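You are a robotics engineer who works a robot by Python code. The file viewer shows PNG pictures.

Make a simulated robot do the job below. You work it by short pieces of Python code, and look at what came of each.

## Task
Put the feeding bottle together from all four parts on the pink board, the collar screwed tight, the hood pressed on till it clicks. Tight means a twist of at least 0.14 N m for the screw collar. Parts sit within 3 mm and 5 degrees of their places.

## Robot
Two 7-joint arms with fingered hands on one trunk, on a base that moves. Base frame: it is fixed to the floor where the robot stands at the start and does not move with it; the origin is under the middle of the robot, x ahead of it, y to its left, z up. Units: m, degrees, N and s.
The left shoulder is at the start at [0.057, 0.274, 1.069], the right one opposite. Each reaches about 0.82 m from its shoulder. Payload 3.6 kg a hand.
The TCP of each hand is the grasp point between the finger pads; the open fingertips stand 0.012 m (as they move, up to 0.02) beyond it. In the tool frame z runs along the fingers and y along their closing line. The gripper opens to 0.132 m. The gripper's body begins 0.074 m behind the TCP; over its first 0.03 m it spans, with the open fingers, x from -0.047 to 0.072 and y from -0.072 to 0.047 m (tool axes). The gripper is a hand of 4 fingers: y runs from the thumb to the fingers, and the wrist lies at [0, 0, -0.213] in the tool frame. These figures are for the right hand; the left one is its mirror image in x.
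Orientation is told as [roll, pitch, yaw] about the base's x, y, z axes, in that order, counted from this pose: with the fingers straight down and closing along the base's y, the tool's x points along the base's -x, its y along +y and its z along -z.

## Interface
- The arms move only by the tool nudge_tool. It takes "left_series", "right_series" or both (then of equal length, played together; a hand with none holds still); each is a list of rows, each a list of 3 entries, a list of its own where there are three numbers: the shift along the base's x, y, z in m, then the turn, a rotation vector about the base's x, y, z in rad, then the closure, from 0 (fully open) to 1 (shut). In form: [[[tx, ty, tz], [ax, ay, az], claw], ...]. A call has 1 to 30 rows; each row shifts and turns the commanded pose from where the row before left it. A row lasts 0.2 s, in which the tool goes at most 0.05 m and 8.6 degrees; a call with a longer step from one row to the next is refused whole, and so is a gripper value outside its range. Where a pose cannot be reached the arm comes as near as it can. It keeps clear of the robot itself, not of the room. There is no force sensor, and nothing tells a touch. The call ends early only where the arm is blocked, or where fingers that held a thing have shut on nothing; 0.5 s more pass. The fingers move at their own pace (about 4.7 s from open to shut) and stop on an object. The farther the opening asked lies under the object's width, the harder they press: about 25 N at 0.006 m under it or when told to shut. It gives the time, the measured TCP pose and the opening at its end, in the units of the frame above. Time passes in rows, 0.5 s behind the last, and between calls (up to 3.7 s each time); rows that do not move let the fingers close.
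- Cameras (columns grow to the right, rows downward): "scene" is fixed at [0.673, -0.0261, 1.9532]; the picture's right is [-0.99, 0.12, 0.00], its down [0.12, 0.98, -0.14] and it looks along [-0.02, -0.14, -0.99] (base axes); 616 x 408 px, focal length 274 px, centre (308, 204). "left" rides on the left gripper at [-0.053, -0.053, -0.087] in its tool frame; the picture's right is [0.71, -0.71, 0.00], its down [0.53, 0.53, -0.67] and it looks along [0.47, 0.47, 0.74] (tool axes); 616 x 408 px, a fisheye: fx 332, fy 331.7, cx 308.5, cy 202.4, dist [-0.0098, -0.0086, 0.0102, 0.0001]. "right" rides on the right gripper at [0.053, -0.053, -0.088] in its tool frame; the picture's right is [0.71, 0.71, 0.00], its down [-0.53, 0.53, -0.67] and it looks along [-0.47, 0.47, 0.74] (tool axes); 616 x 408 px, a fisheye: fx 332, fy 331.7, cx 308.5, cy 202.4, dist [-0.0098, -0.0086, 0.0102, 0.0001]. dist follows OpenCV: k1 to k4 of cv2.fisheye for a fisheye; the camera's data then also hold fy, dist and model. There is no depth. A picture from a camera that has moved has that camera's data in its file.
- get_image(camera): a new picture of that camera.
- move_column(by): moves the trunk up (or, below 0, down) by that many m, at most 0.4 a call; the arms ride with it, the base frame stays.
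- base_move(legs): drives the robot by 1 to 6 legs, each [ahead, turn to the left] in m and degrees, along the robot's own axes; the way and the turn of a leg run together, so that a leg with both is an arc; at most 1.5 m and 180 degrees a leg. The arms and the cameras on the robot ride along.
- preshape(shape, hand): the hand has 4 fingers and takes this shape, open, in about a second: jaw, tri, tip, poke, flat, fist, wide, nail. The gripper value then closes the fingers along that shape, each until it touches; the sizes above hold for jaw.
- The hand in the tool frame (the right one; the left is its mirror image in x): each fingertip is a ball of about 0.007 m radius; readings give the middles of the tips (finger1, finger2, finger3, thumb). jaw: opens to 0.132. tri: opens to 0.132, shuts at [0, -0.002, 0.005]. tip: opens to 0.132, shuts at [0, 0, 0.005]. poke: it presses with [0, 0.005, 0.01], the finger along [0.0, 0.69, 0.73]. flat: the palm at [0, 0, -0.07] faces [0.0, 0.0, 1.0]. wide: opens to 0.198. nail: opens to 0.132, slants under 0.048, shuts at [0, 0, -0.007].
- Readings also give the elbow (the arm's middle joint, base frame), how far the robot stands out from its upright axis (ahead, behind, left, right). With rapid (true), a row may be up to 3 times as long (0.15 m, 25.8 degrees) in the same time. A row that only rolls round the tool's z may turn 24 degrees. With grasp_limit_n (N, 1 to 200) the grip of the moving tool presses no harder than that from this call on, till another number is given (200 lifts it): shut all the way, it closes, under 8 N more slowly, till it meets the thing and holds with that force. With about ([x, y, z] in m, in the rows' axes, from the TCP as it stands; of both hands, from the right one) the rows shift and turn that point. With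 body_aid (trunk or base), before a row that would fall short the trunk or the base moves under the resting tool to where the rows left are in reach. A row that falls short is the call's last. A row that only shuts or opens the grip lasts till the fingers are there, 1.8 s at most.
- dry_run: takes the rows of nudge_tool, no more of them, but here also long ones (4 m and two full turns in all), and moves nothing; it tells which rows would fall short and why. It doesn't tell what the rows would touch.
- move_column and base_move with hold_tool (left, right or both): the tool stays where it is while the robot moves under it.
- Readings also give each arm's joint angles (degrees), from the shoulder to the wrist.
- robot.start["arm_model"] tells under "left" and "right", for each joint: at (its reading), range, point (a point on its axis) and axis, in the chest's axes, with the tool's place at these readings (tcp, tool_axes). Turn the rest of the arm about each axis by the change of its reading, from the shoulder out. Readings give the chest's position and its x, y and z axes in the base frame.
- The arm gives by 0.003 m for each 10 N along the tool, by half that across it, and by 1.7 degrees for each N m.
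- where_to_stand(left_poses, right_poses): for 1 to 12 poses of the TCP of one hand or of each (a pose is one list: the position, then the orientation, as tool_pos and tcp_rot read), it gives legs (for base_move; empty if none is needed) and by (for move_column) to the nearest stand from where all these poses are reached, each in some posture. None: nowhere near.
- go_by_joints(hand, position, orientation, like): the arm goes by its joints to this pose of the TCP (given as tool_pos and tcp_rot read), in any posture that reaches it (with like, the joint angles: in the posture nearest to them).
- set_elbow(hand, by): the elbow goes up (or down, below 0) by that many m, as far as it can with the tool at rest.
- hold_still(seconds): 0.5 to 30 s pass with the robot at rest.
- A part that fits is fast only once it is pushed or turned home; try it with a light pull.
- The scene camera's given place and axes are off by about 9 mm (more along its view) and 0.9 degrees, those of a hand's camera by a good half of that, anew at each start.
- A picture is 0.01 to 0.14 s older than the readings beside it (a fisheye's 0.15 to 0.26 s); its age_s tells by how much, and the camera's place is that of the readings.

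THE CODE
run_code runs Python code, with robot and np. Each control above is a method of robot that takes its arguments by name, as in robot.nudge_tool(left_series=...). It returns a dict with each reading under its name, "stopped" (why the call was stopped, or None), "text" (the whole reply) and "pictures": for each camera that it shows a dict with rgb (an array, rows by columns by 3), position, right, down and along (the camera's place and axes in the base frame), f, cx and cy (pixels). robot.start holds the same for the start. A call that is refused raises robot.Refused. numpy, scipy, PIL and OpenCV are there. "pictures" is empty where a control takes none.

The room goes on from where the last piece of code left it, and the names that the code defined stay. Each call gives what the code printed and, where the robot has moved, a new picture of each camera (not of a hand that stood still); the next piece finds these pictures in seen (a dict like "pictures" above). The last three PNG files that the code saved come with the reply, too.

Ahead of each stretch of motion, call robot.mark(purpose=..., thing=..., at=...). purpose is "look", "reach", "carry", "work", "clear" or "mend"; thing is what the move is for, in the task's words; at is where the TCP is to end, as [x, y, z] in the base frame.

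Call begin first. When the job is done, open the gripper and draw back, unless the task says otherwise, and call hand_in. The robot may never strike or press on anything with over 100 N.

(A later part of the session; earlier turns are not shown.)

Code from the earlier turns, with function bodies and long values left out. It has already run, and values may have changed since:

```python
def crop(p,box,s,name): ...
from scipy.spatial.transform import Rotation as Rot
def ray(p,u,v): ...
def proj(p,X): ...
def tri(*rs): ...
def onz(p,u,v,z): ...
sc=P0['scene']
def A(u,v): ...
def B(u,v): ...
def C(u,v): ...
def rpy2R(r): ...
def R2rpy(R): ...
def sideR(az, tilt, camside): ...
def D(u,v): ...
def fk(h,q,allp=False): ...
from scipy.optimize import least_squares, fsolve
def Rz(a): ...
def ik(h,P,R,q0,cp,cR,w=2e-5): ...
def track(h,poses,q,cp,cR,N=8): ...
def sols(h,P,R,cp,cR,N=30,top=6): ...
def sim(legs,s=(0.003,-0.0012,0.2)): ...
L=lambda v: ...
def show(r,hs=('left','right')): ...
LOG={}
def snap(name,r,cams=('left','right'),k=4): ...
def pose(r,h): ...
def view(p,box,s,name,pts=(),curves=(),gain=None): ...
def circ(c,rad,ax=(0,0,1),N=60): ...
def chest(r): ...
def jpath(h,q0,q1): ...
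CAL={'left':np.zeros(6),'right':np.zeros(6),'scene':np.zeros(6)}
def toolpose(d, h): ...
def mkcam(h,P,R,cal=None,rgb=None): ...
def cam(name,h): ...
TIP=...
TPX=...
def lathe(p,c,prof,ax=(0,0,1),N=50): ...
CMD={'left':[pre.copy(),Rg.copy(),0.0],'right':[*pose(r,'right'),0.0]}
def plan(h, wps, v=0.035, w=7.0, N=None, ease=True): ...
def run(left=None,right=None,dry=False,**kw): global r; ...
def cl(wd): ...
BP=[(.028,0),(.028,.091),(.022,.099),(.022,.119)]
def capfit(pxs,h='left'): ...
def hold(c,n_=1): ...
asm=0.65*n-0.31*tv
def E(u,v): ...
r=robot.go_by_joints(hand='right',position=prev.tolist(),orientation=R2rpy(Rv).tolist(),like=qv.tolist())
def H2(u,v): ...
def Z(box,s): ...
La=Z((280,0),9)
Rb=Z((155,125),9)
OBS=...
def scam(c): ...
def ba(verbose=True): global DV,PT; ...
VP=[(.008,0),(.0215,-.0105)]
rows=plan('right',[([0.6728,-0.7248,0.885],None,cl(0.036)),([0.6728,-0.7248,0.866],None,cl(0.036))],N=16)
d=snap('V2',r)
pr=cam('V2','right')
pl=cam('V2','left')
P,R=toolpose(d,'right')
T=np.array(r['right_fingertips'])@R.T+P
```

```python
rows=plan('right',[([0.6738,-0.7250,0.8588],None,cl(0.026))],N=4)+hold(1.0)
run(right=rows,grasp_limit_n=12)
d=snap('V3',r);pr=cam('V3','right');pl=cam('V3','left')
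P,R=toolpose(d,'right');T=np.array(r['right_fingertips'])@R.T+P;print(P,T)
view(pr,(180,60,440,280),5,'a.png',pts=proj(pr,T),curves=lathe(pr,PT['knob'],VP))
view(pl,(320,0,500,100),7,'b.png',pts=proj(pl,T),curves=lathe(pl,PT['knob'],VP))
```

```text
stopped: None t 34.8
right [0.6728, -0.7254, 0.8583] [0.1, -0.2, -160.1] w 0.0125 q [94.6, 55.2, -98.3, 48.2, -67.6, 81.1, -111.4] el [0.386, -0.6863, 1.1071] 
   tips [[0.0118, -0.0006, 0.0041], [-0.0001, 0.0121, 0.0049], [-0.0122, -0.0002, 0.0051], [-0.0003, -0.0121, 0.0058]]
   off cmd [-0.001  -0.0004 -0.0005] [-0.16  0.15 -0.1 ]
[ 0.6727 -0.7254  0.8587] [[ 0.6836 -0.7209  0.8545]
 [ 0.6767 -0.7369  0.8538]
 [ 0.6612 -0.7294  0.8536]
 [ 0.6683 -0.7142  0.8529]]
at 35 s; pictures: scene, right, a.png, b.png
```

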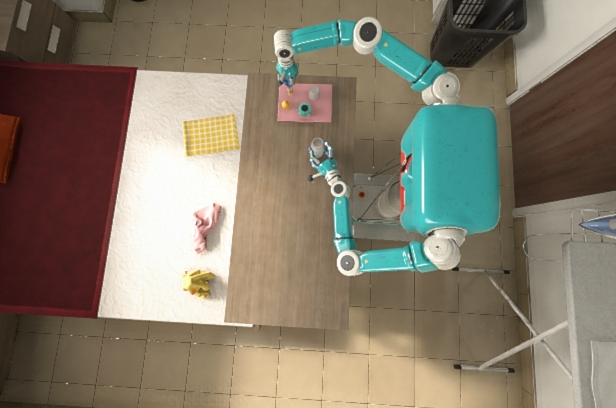

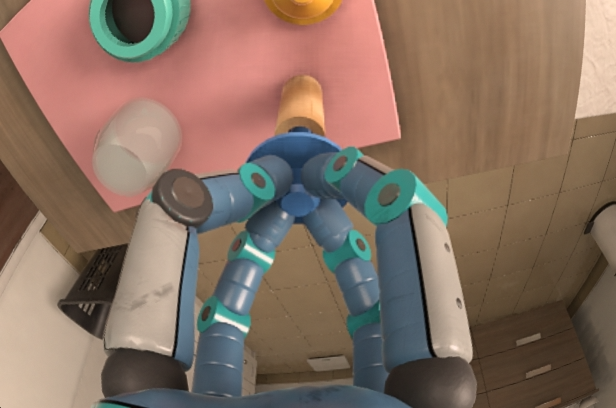

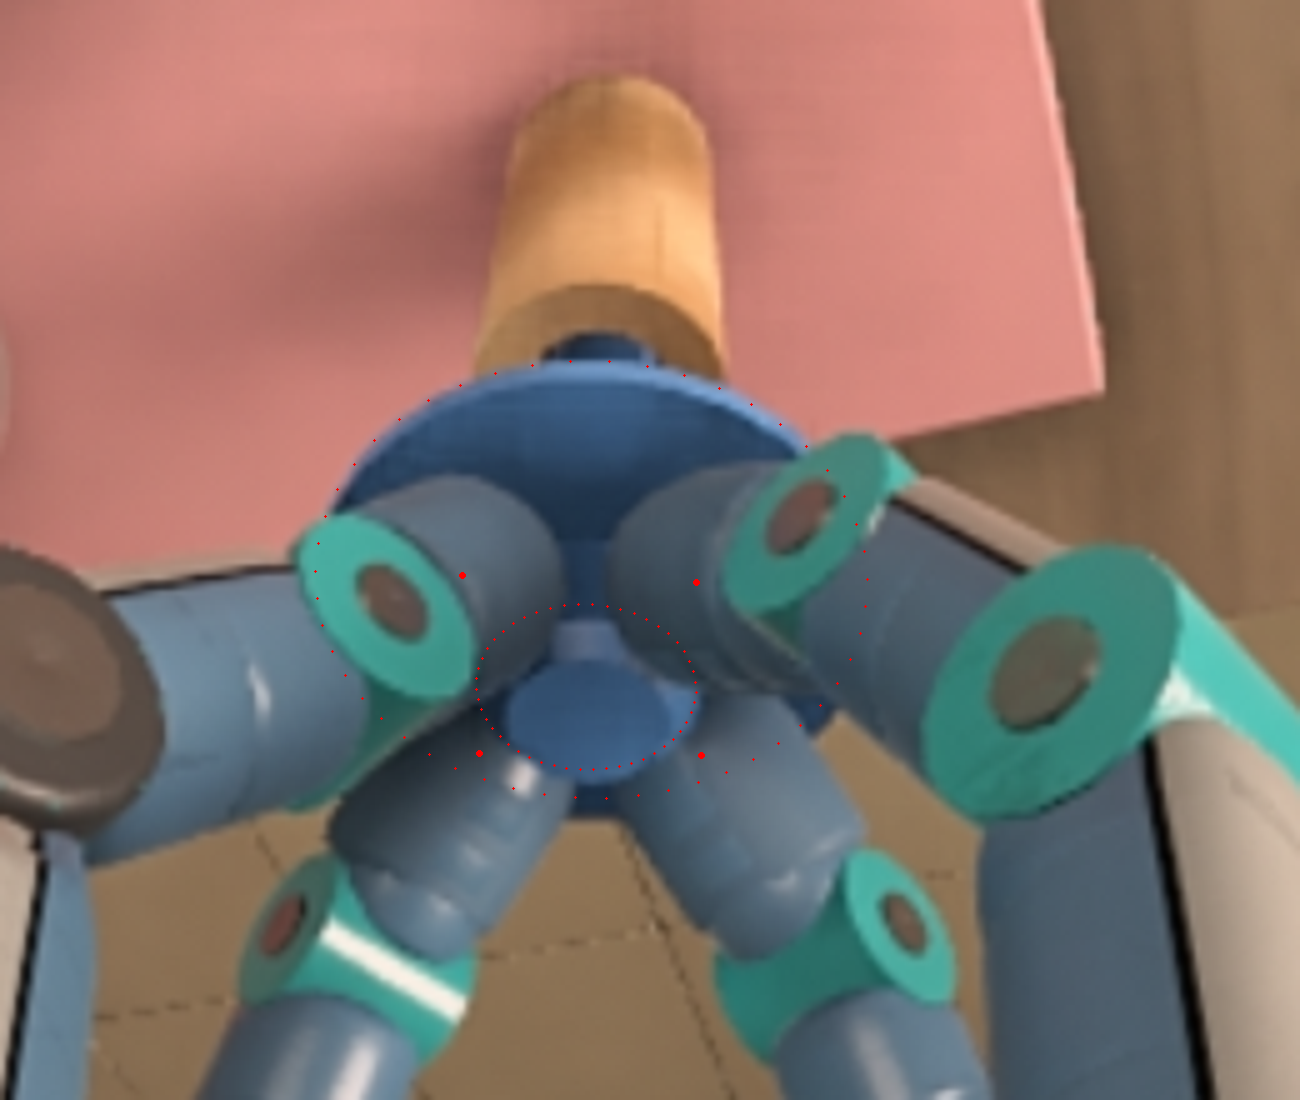

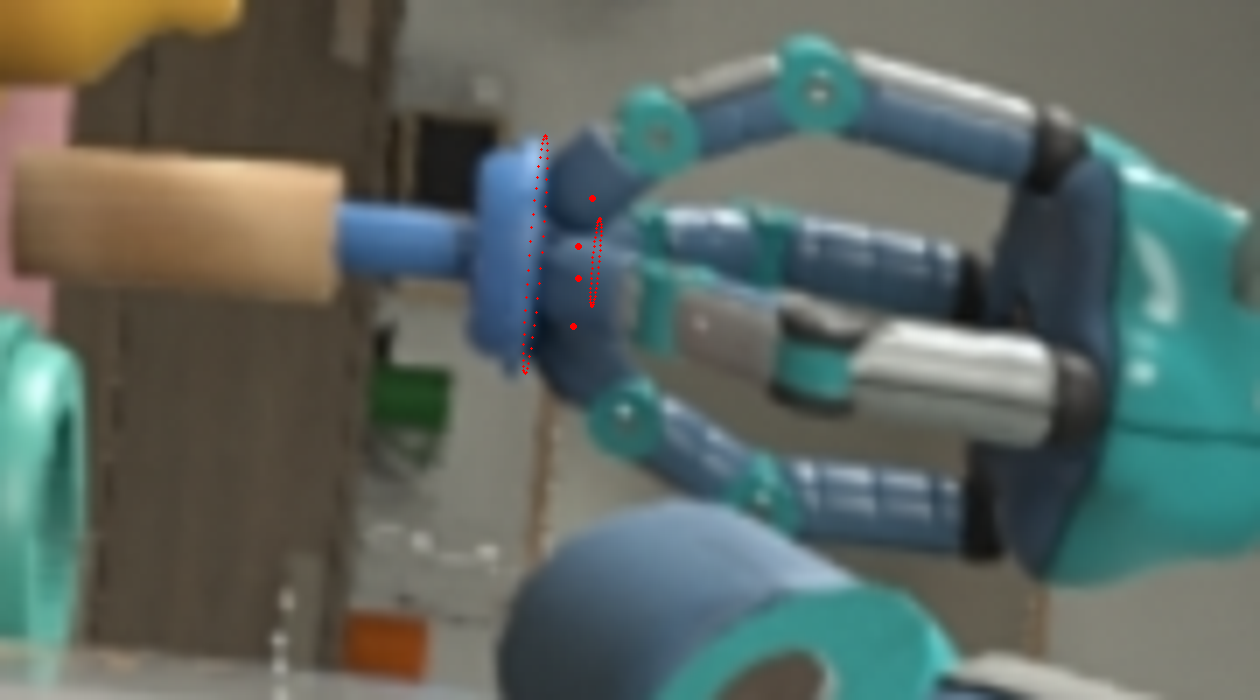

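```python
robot.mark(purpose='carry',thing='vent insert (blue part)',at=[asm[0],asm[1],0.89])
P=CMD['right'][0]
rows=plan('right',[(P+[0,0,0.075],None,1.0)],v=0.011)
run(right=rows)
d=snap('V4',r);pr=cam('V4','right');pl=cam('V4','left')
P,R=toolpose(d,'right');T=np.array(r['right_fingertips'])@R.T+P
view(pl,(300,0,520,110),6,'b.png',pts=proj(pl,np.array([P-[0,0,z] for z in (0.013,0.05,0.08,0.09,0.10)])))
```

```text
stopped: None t 36.7
right [0.674, -0.7246, 0.934] [0.1, -0.2, -160.1] w 0.0125 q [101.0, 55.3, -96.9, 43.8, -67.6, 89.8, -113.4] el [0.3887, -0.681, 1.1379] 
   tips [[0.0118, -0.0006, 0.0041], [-0.0001, 0.0121, 0.0049], [-0.0122, -0.0002, 0.0051], [-0.0003, -0.0121, 0.0058]]
   off cmd [0.0002 0.0004 0.0002] [-0.16  0.15 -0.1 ]
at 37 s; pictures: scene, right, b.png
```

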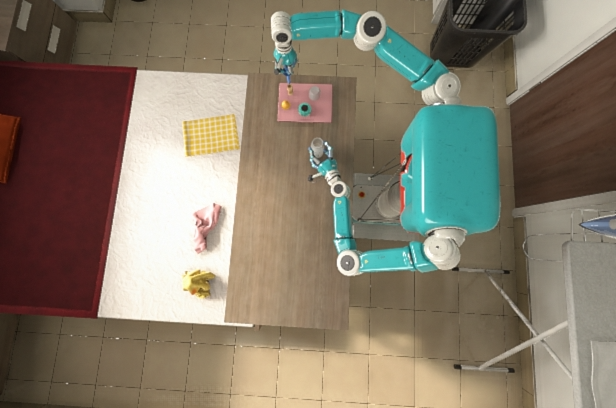

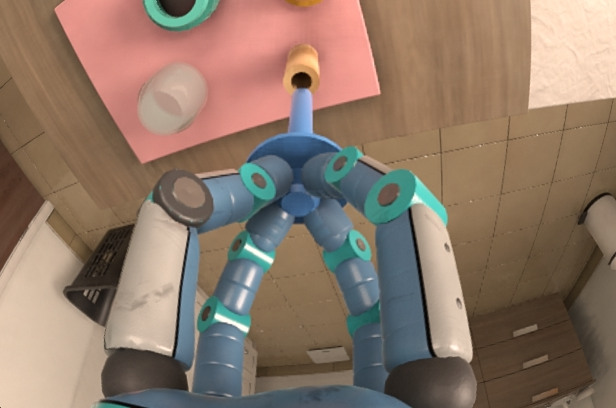

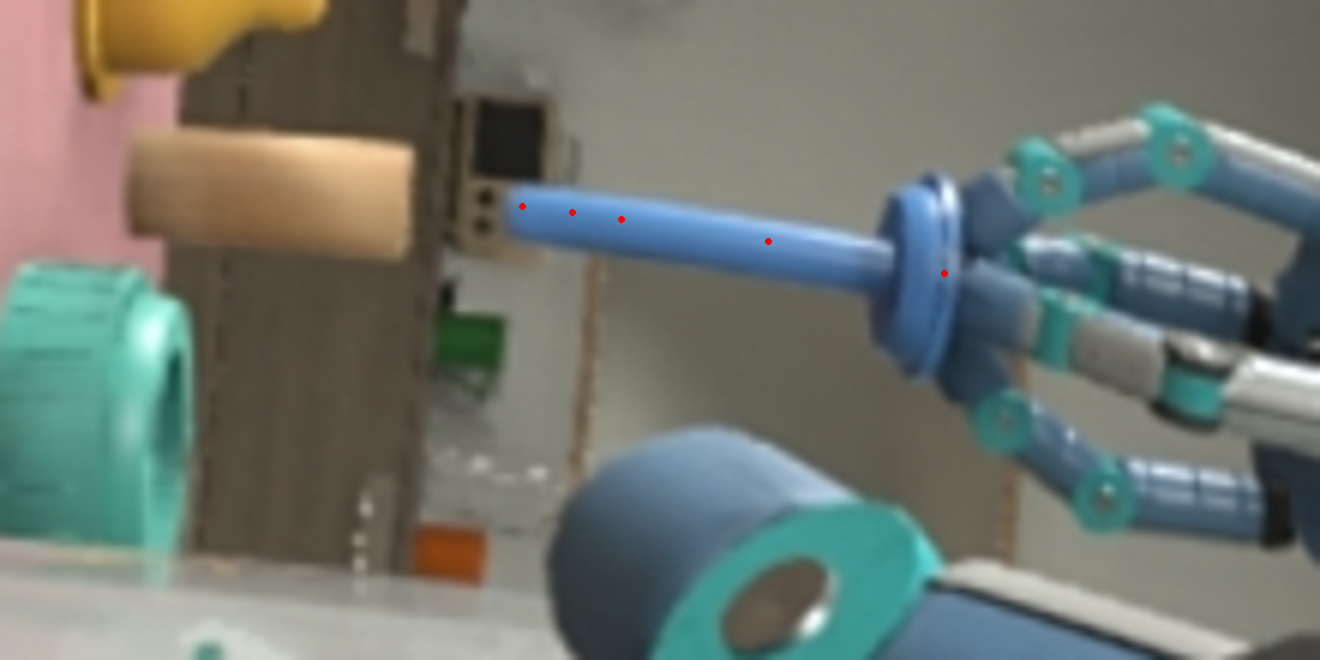

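```python
P=CMD['right'][0];G=asm+[0,0,0.990]
rows=plan('right',[(P*0.6+G*0.4+[0,0,0.025],None,1.0),(P*0.15+G*0.85+[0,0,0.018],None,1.0),(G,None,1.0,0.02)],v=0.034)
run(right=rows)
d=snap('V5',r);pr=cam('V5','right')
view(pr,(190,0,430,180),6,'a.png',curves=lathe(pr,asm+[0,0,0.756],BP))
```

```text
stopped: None t 39.4
right [0.5855, -0.4188, 0.9914] [-0.2, -0.1, -160.0] w 0.0124 q [119.6, 50.3, -94.2, 92.4, -60.2, 83.5, -58.7] el [0.3839, -0.6266, 1.2253] 
   tips [[0.0118, -0.0006, 0.0041], [-0.0001, 0.0121, 0.0049], [-0.0122, -0.0002, 0.0051], [-0.0003, -0.0121, 0.0058]]
   off cmd [-0.0001  0.0004  0.0014] [ 0.15  0.16 -0.  ]
at 39 s; pictures: scene, right, a.png
```

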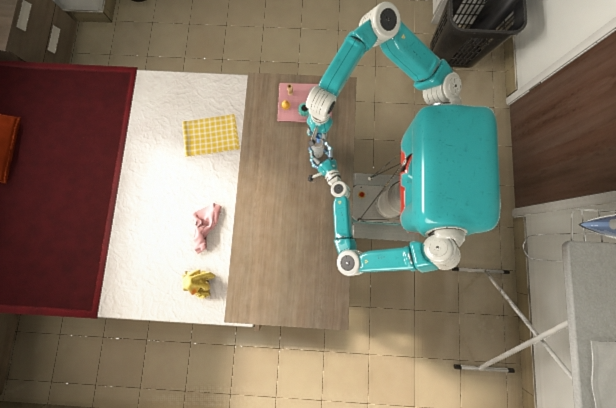

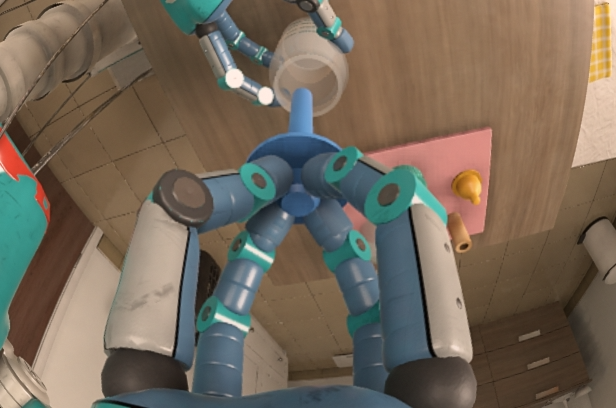

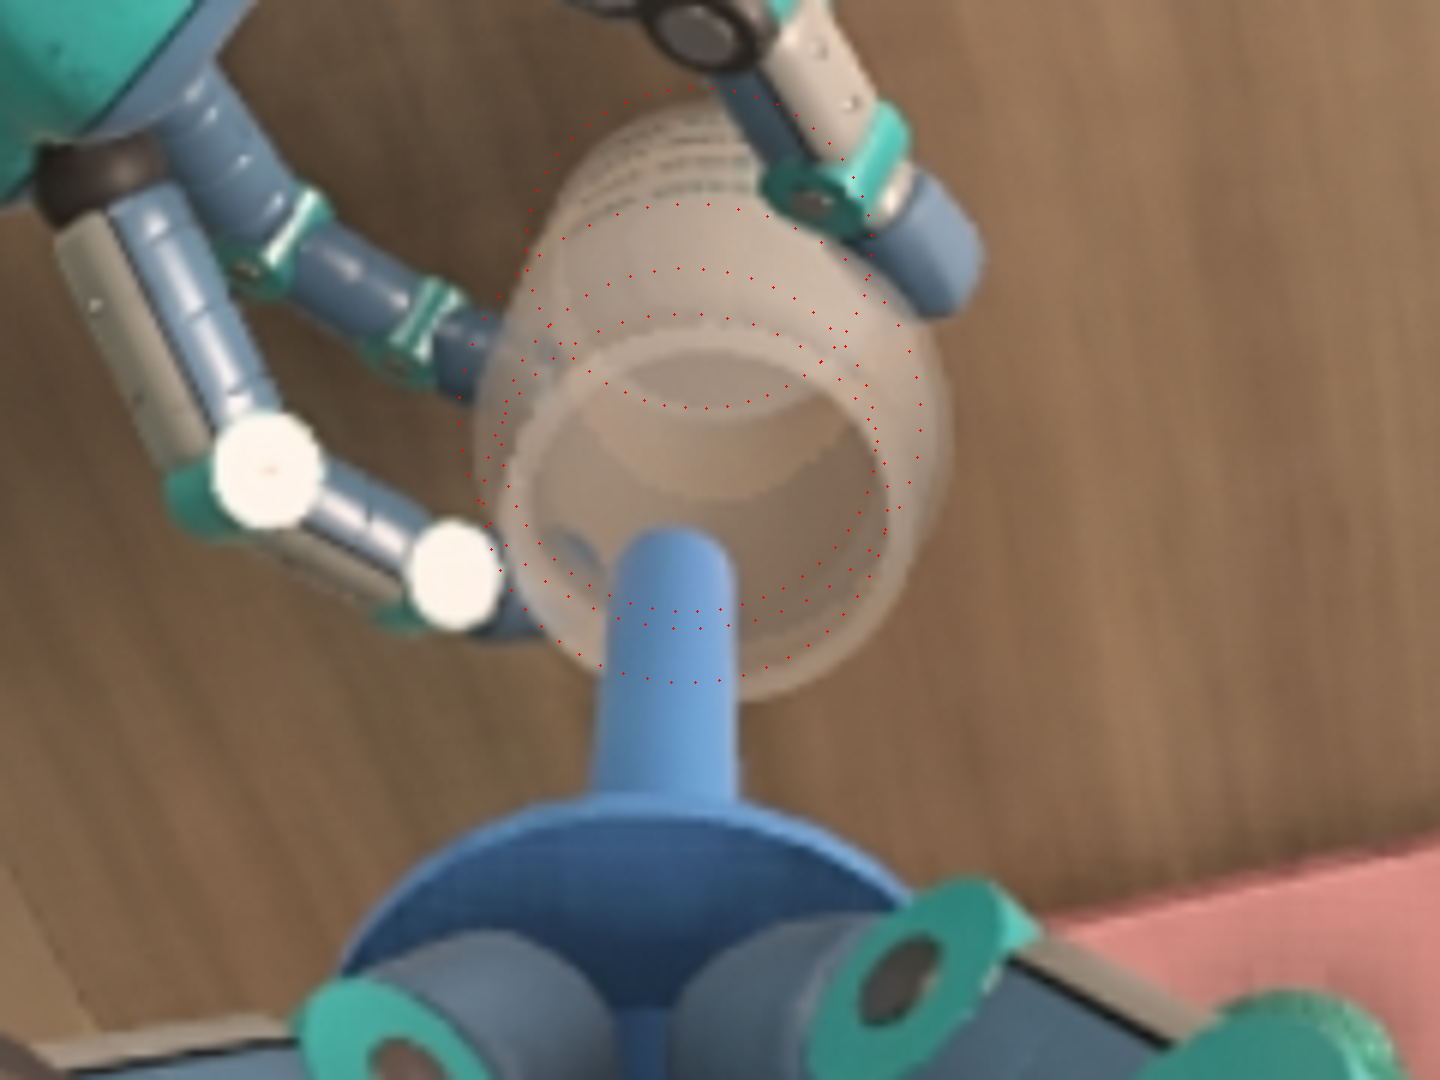

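```python
Za=Z((190,0),6)
OBS+=[('V2','right','c3',Z((180,60),5)(1101,356)),('V2','right','knob',Z((180,60),5)(594,633)),('V2','right','c2',(6,30.5)),('V3','right','c3',Z((180,60),5)(1106,393)),('V5','right','c4',(491.7,128.2)),('V4','right','c1',(142,163)),('V4','right','c3',(380,94))]
ba()
pr=cam('V5','right')
def fitc(obs,z=None,x0=None):
    # obs: list of (cam, pixel list); a level circle
    def f(x):
        zz=x[3] if z is None else z
        return np.array([np.linalg.norm(onz(p,u,v,zz)[:2]-x[:2])-x[2] for p,px in obs for u,v in px])
    s=least_squares(f,x0[:4 if z is None else 3],loss='soft_l1',f_scale=.0003,x_scale=.001);return s.x,np.abs(s.fun).mean()
inner5=[Za(*q) for q in [(531,505),(570,405),(640,360),(715,349),(800,370),(865,435),(888,520),(860,610),(790,665),(570,610)]]
x,e=fitc([(pr,inner5)],z=0.874,x0=[asm[0],asm[1],.02]);print(x,e)
B_=np.array([x[0],x[1],0])
rows=plan('right',[(B_+[0,0,0.975],None,1.0),(B_+[0,0,0.925],None,1.0)],v=0.014)
run(right=rows)
d=snap('V6',r);pr=cam('V6','right');pl=cam('V6','left')
view(pr,(190,30,430,210),6,'a.png',curves=lathe(pr,B_+[0,0,0.874],[(x[2],0)]))
view(pl,(300,60,616,330),4,'b.png',curves=lathe(pl,B_+[0,0,0.755],BP))
```

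```text
cost 17.10957104800909 {'left': array([ 0.0051,  0.0037,  0.0022,  0.0103, -0.0058, -0.0008]), 'right': array([ 0.0068,  0.0008, -0.0012,  0.0043, -0.0003,  0.0122]), 'scene': array([ 0.0007,  0.0006,  0.0015,  0.0014, -0.0027, -0.0013])}
{'c1': array([ 0.4727, -0.7428,  0.7568]), 'c2': array([ 0.5021, -0.5575,  0.757 ]), 'c3': array([ 0.7188, -0.7826,  0.7569]), 'c4': array([ 0.7503, -0.5958,  0.7569]), 'collar': array([ 0.6164, -0.6295,  0.783 ]), 'disc': array([ 0.6725, -0.7246,  0.8451]), 'knob': array([ 0.6724, -0.7253,  0.8568]), 'teat': array([ 0.7015, -0.6669,  0.7972])}
worst []
[ 0.5872 -0.4222  0.0198] 0.0002712063690017929
stopped: None t 40.9
right [0.5875, -0.4221, 0.925] [-0.2, -0.1, -160.0] w 0.0124 q [114.7, 49.3, -97.8, 96.2, -65.0, 75.8, -56.8] el [0.3968, -0.6334, 1.1992] 
   tips [[0.0118, -0.0006, 0.0041], [-0.0001, 0.0121, 0.0049], [-0.0122, -0.0002, 0.0051], [-0.0003, -0.0121, 0.0058]]
   off cmd [0.0003 0.0001 0.    ] [ 0.15  0.16 -0.  ]
at 41 s; pictures: scene, right, a.png, b.png
```

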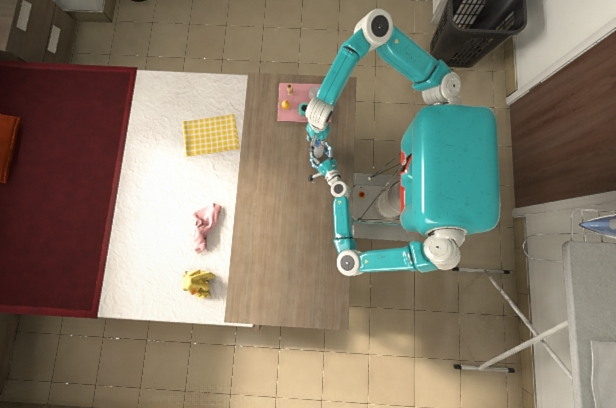

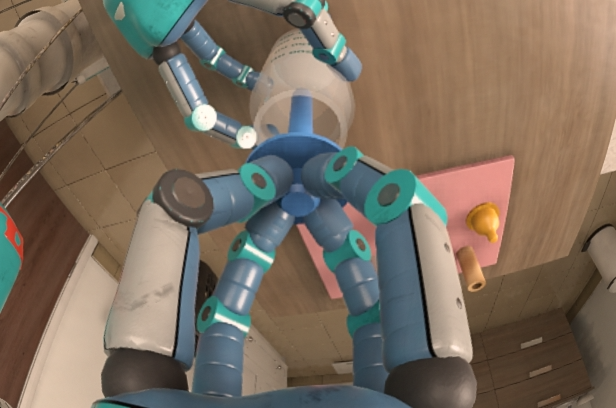

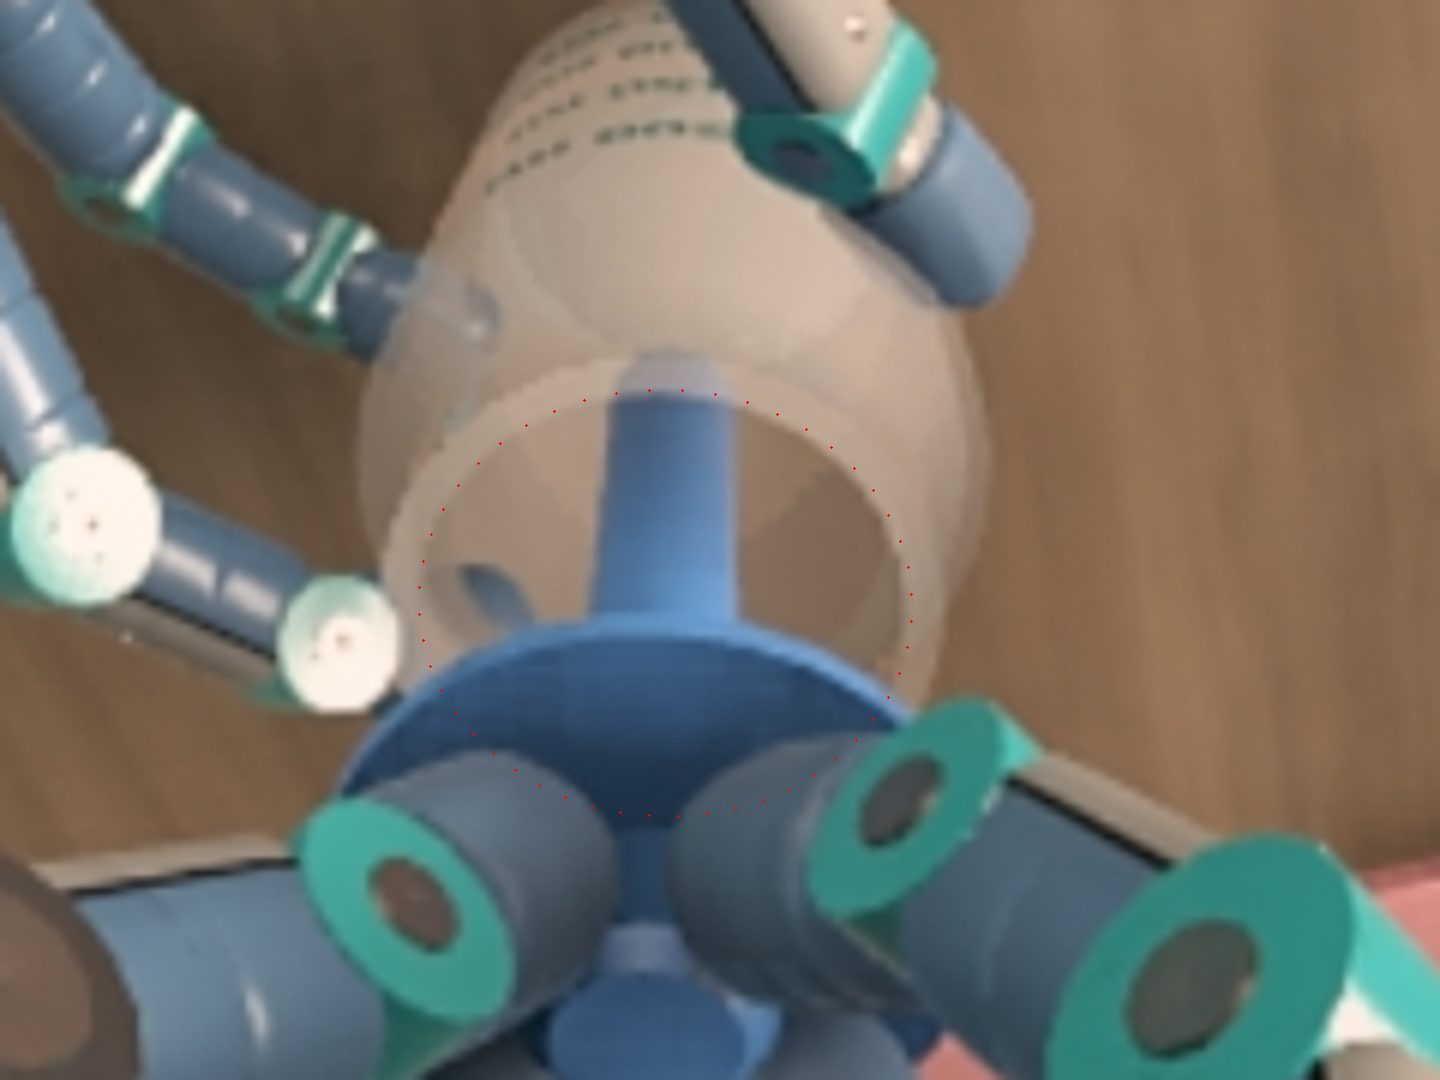

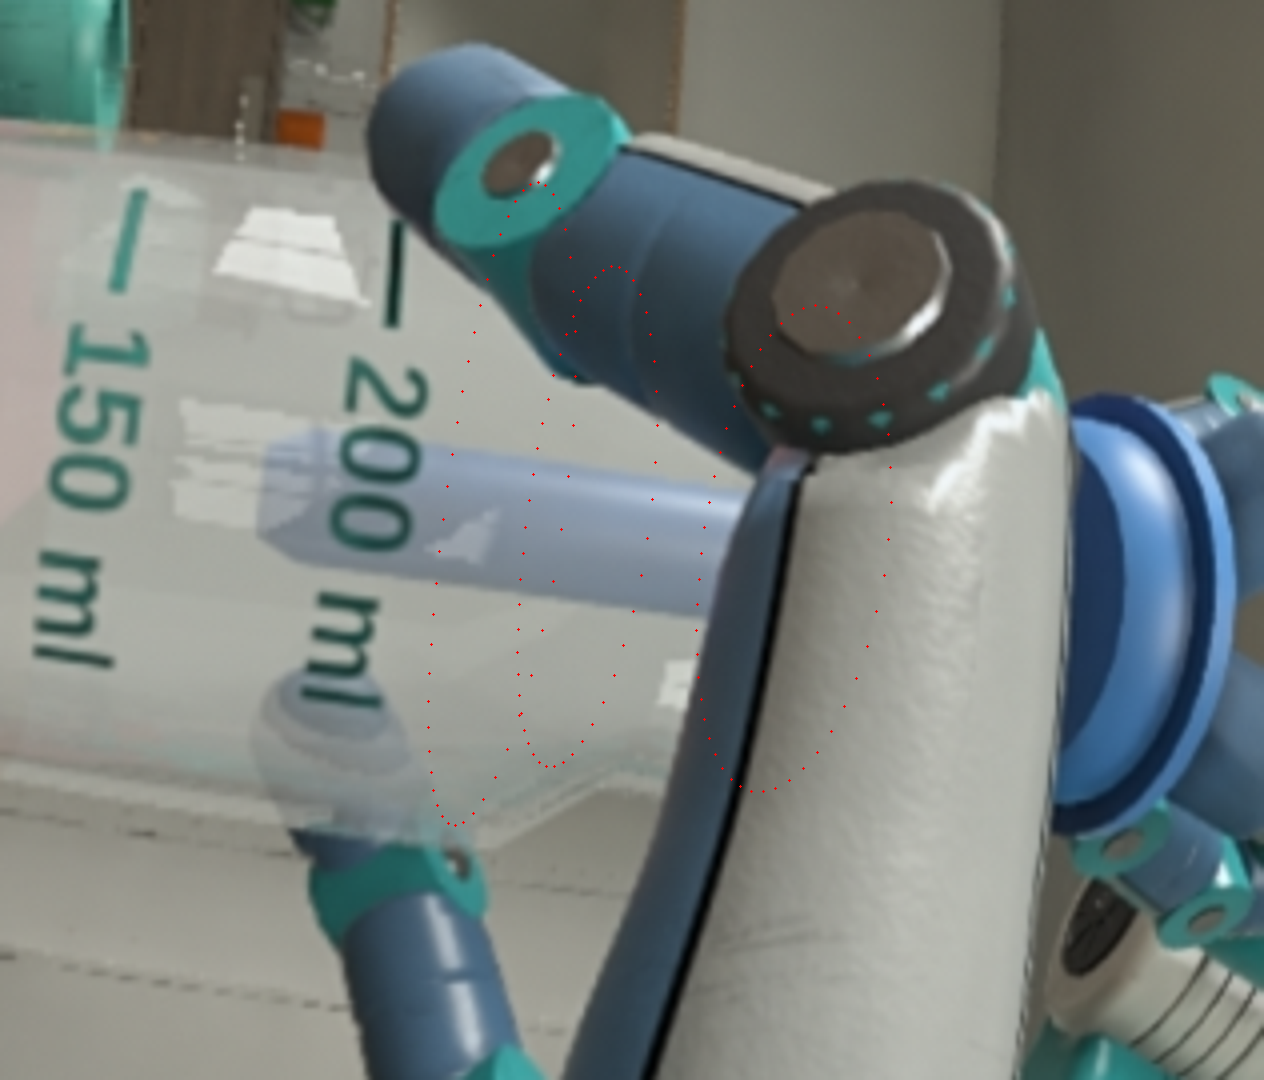

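```python
Zb=Z((190,30),6)
inner6=[Zb(*q) for q in [(420,590),(432,535),(480,462),(555,412),(670,391),(770,411),(850,468),(895,545),(905,610)]]
print(fitc([(cam('V5','right'),inner5),(cam('V6','right'),inner6)],x0=[*B_[:2],.02,.874]))
from scipy.ndimage import map_coordinates,gaussian_filter
def ortho(p,c,half,z,res=0.001):
    g=np.arange(-half,half,res);X,Y=np.meshgrid(c[0]+g,c[1]+g);uv=proj(p,np.c_[X.ravel(),Y.ravel(),np.full(X.size,z)])
    return map_coordinates(np.asarray(p['rgb'],float).mean(2),[uv[:,1],uv[:,0]],order=1).reshape(X.shape)
def sweep(p1,p2,c,half):
    o=[]
    for z in np.arange(0.744,0.764,0.001):
        a,b=[ortho(p,c,half,z) for p in (p1,p2)];a,b=[gaussian_filter(x,1)-gaussian_filter(x,6) for x in (a,b)];o.append((round((a*b).mean()/a.std()/b.std(),3),round(z,3)))
    return max(o)
print(sweep(cam('V5','right'),cam('V6','right'),(0.74,-0.50),0.04))
print(sweep(cam('V5','right'),cam('base','right'),(0.74,-0.50),0.04),sweep(cam('V6','right'),cam('base','right'),(0.74,-0.50),0.04))
print(sweep(cam('V2','right'),cam('V4','right'),(0.80,-0.76),0.035),sweep(cam('V2','right'),cam('V5','right'),(0.80,-0.70),0.03))
P,R=toolpose(LOG['V6'],'right')
print('tube end',proj(pl,P-[0,0,0.103]),Z((300,60),4)(260,490),'disc',proj(pl,P-[0,0,0.0148]))
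```

```text
(array([ 0.5872, -0.4219,  0.0196,  0.8743]), np.float64(0.00019632669997981896))
(np.float64(0.976), np.float64(0.744))
(np.float64(0.886), np.float64(0.75)) (np.float64(0.854), np.float64(0.75))
(np.float64(0.227), np.float64(0.756)) (np.float64(0.047), np.float64(0.759))
tube end [[354.0659 176.0147]] (364.5, 182.0) disc [[569.5228 209.5337]]
at 41 s; pictures: none, as the robot has not moved
```

```python
show(r,['left']);Pl,Rl=toolpose(LOG['V6'],'left');print(Pl)
T=np.array(r['left_fingertips'])@Rl.T+Pl;print(T)
view(pr,(190,30,430,210),6,'a.png',pts=proj(pr,T),curves=[proj(pr,circ(t,0.007,t-pr['position'],30)) for t in T])
view(pl,(120,60,616,330),3,'b.png',curves=lathe(pl,P,[(.0222,-.0128),(.0222,-.0148),(.006,-.1),(.004,-.103)])+lathe(pl,B_+[0,0,.756],[(.028,0)]))
# table height from the left camera's earlier views
print(sweep(cam('Lpre','left'),cam('Lpre3','left'),(0.97,0.17),0.03),sweep(cam('Lpre','left'),cam('Lpre3','left'),(0.86,0.0),0.03),sweep(cam('Lpre','left'),cam('Lpre2','left'),(0.93,0.15),0.03))
```

```text
stopped: None t 40.9
left [0.5841, -0.4128, 0.806] [-73.1, 43.7, 30.1] w 0.0752 q [59.1, 25.1, -74.9, 99.6, -10.8, -24.5, -63.2] el [0.5143, 0.0726, 0.8861] 
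   tips [[-0.0429, 0.0002, 0.0052], [-0.0004, 0.0419, 0.0047], [0.0429, -0.0001, 0.0044], [-0.0004, -0.0466, 0.0051]]
[ 0.5832 -0.4127  0.8063]
[[ 0.6115 -0.402   0.7754]
 [ 0.5549 -0.4203  0.776 ]
 [ 0.5578 -0.4323  0.8351]
 [ 0.6185 -0.4136  0.8372]]
(np.float64(0.217), np.float64(0.764)) (np.float64(0.162), np.float64(0.764)) (np.float64(0.335), np.float64(0.75))
at 41 s; pictures: a.png, b.png
```

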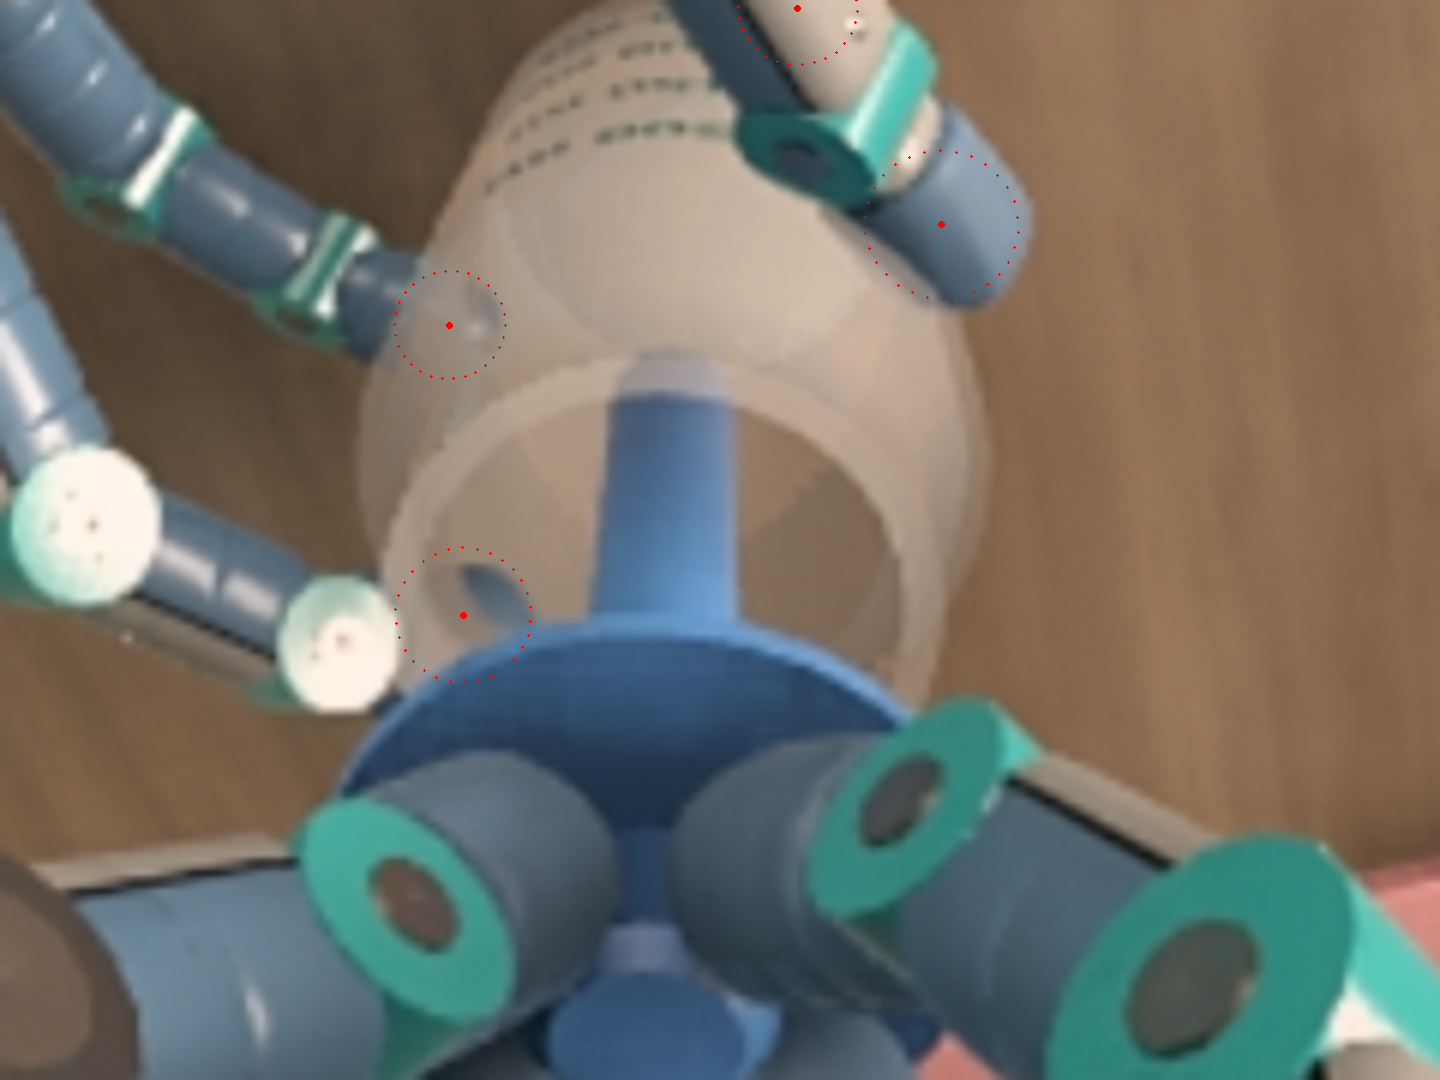

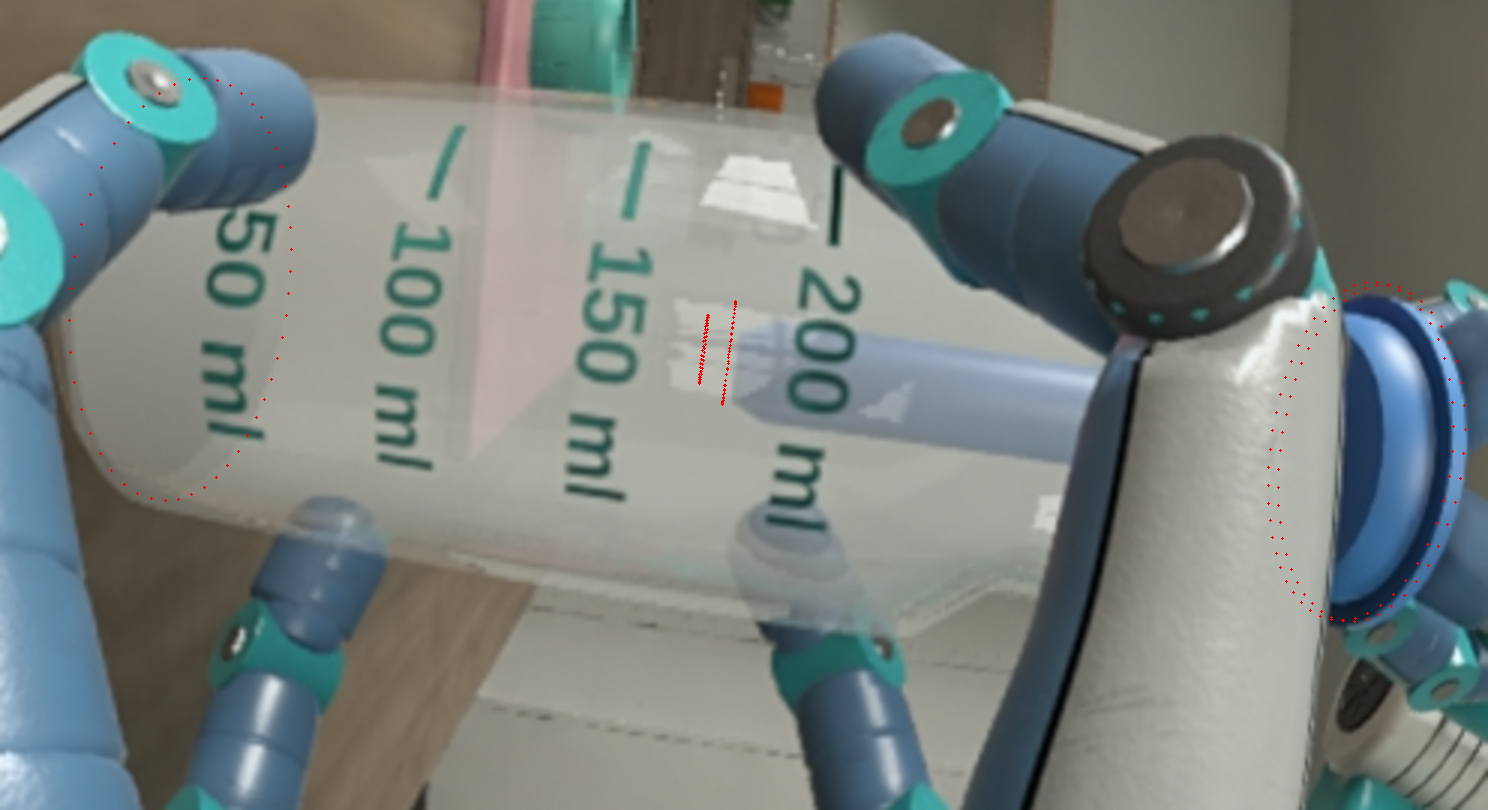

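```python
B_=np.array([0.5870,-0.4220,0])
rows=plan('right',[(B_+[0,0,0.899],None,1.0,0.009),(B_+[0,0,0.8875],None,1.0,0.003)])
run(right=rows)
d=snap('V7',r);pr=cam('V7','right');pl=cam('V7','left');show(r,['left'])
view(pr,(190,50,430,250),5,'a.png',curves=lathe(pr,B_+[0,0,0.8743],[(.0222,0.002)]))
view(pl,(120,60,616,330),3,'b.png',curves=lathe(pl,toolpose(d,'right')[0],[(.004,-.0995)]))
```

```text
stopped: None t 42.8
right [0.5869, -0.4208, 0.8903] [0.0, 0.1, -160.1] w 0.0124 q [111.6, 48.1, -99.0, 97.5, -68.4, 72.3, -55.1] el [0.4057, -0.6336, 1.1816] 
   tips [[0.0118, -0.0006, 0.0041], [-0.0001, 0.0121, 0.0049], [-0.0122, -0.0002, 0.0051], [-0.0003, -0.0121, 0.0058]]
   off cmd [-0.0001  0.0012  0.0028] [ 0.03 -0.09 -0.1 ]
stopped: None t 42.8
left [0.5841, -0.4127, 0.8059] [-73.3, 43.7, 29.8] w 0.0752 q [59.2, 25.2, -74.9, 99.4, -10.7, -23.8, -63.1] el [0.5175, 0.0714, 0.8897] 
   tips [[-0.0429, 0.0002, 0.0052], [-0.0004, 0.0419, 0.0047], [0.0429, -0.0001, 0.0044], [-0.0004, -0.0466, 0.0051]]
at 43 s; pictures: scene, right, a.png, b.png
```

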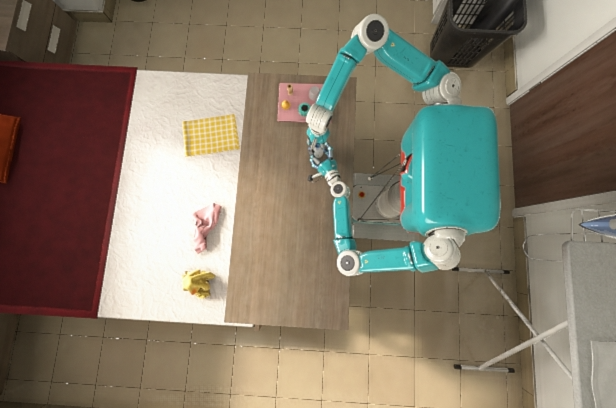

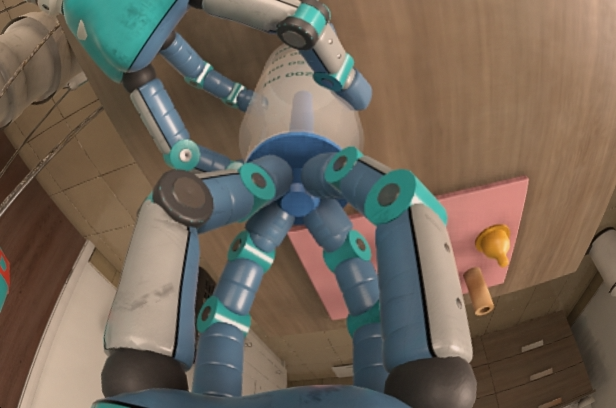

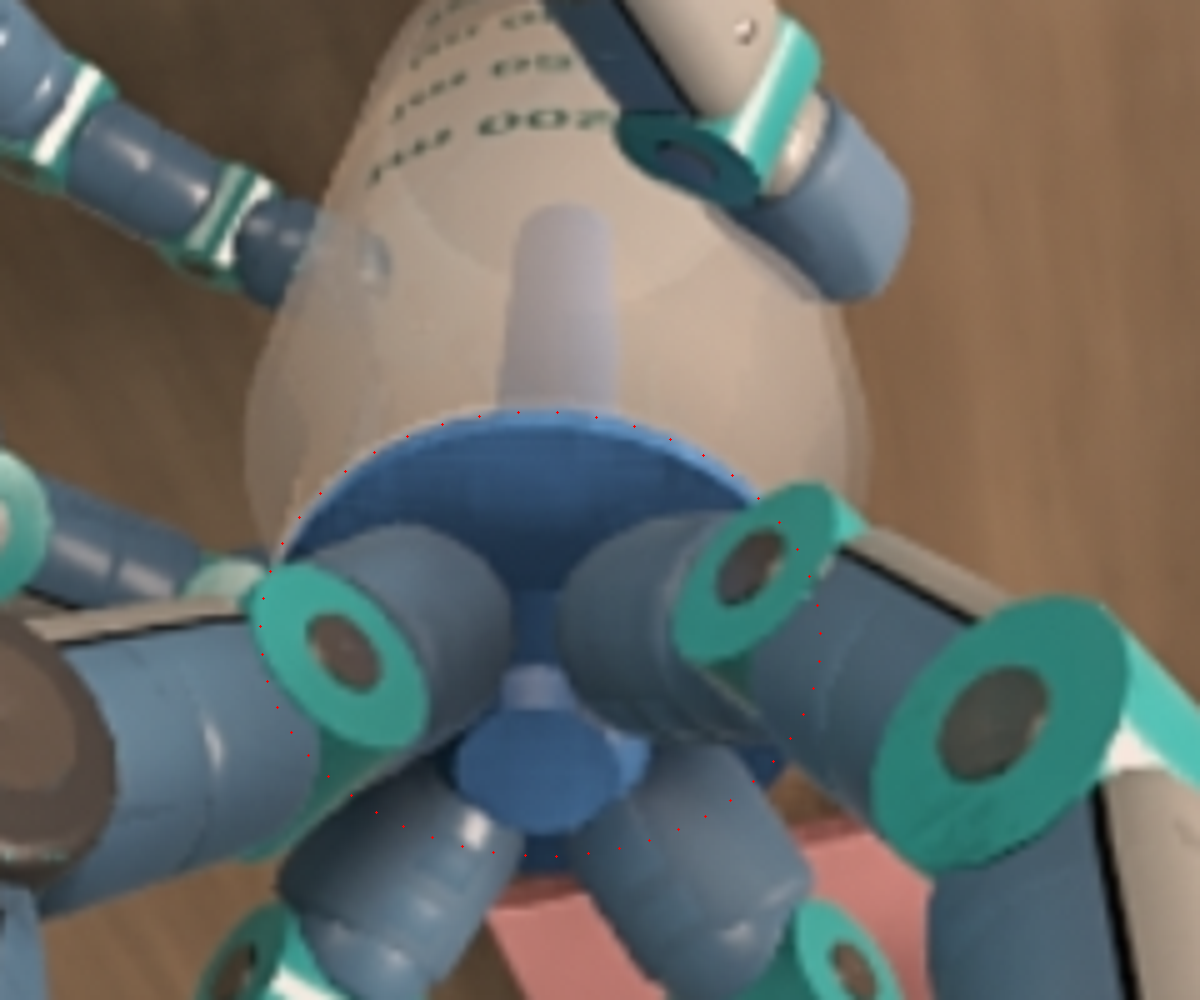

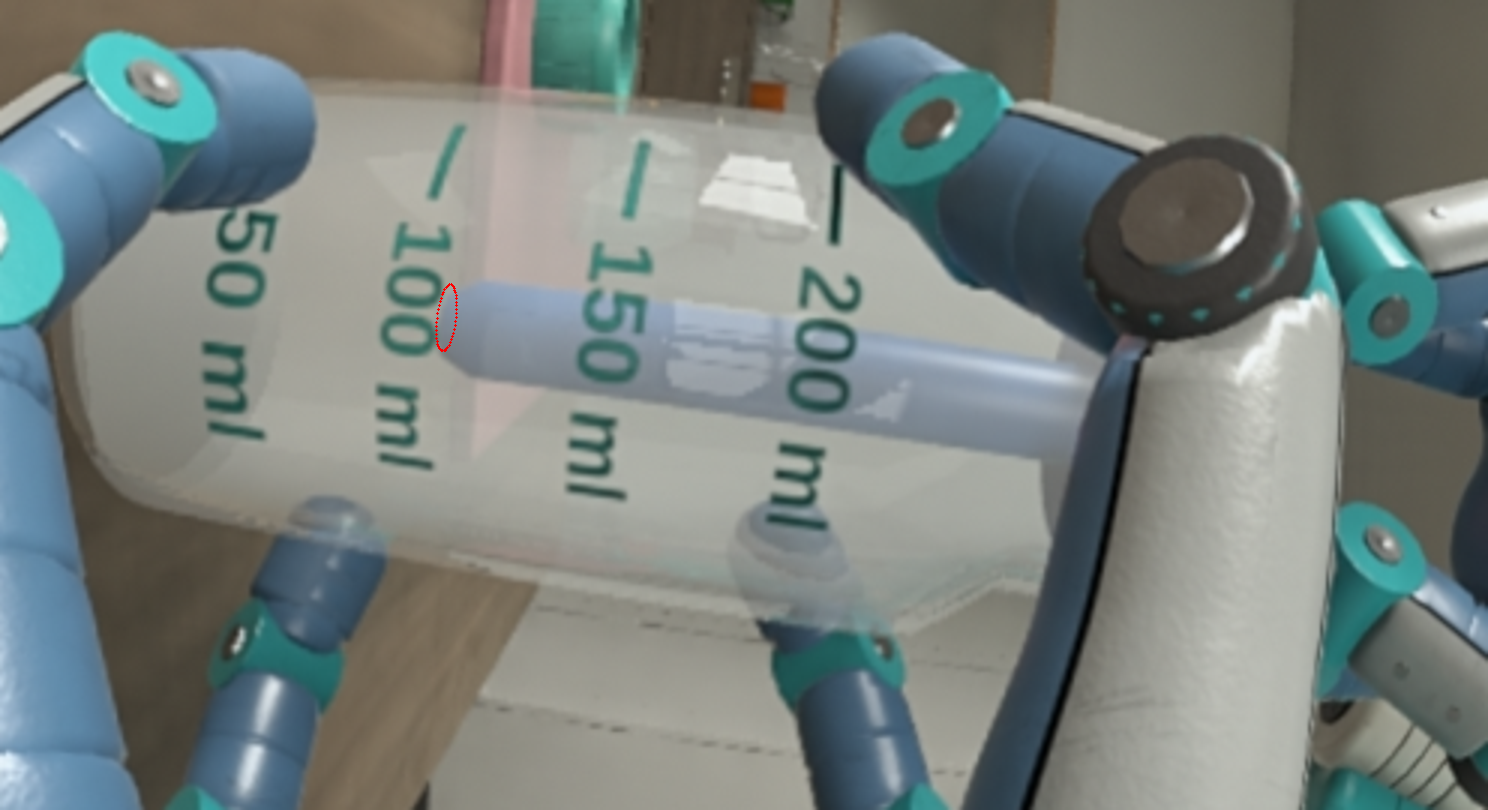

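```python
robot.mark(purpose='clear',thing='vent insert (blue part)',at=(B_+[0,0,0.92]).tolist())
run(right=[[[0,0,0.002],[0,0,0],cl(0.03)]]+hold(cl(0.03)))
robot.mark(purpose='reach',thing='teat',at=[0.7015,-0.667,0.774])
c=cl(0.052);G=np.array([0.7015,-0.667,0.825])
rows=plan('right',[(B_+[0,0,0.915],None,c,0.014),(B_+[0.015,-0.035,0.93],None,c),(G+[-0.008,0.03,0.04],None,c),(G,None,c,0.02)],v=0.035)
run(right=rows)
d=snap('T1',r);pr=cam('T1','right');pl=cam('T1','left')
TP_=[(.021,0),(.021,.003),(.015,.003),(.015,.015),(.005,.04)]
tb=np.array([0.7015,-0.667,0.757])
view(pr,(190,50,430,250),5,'a.png',curves=lathe(pr,tb,TP_))
view(pl,(290,0,400,60),10,'b.png',curves=lathe(pl,tb,TP_))
p7=cam('V7','right');view(p7,(460,210,530,280),12,'c.png',curves=lathe(p7,tb,TP_))
```

```text
stopped: None t 43.7
right [0.5871, -0.4206, 0.8901] [-0.2, 0.0, -160.1] w 0.0264 q [111.6, 48.1, -99.0, 97.5, -68.4, 72.3, -55.2] el [0.402, -0.6332, 1.1796] 
   tips [[0.0182, 0.0005, 0.004], [0.0002, 0.0183, 0.0047], [-0.0176, 0.0003, 0.0041], [0.0002, -0.0186, 0.0049]]
   off cmd [0.0001 0.0014 0.0006] [ 0.19  0.07 -0.1 ]
stopped: None t 46.6
right [0.7006, -0.6671, 0.8264] [-0.2, -0.1, -160.1] w 0.0534 q [92.8, 46.8, -97.8, 45.2, -68.0, 78.4, -106.4] el [0.4127, -0.6555, 1.0851] 
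   tips [[0.0323, 0.0007, 0.0046], [-0.0002, 0.0323, 0.0053], [-0.033, -0.0003, 0.0049], [-0.001, -0.0329, 0.0046]]
   off cmd [-0.0009 -0.0001  0.0014] [ 0.15  0.16 -0.1 ]
at 47 s; pictures: scene, right, a.png, b.png, c.png
```

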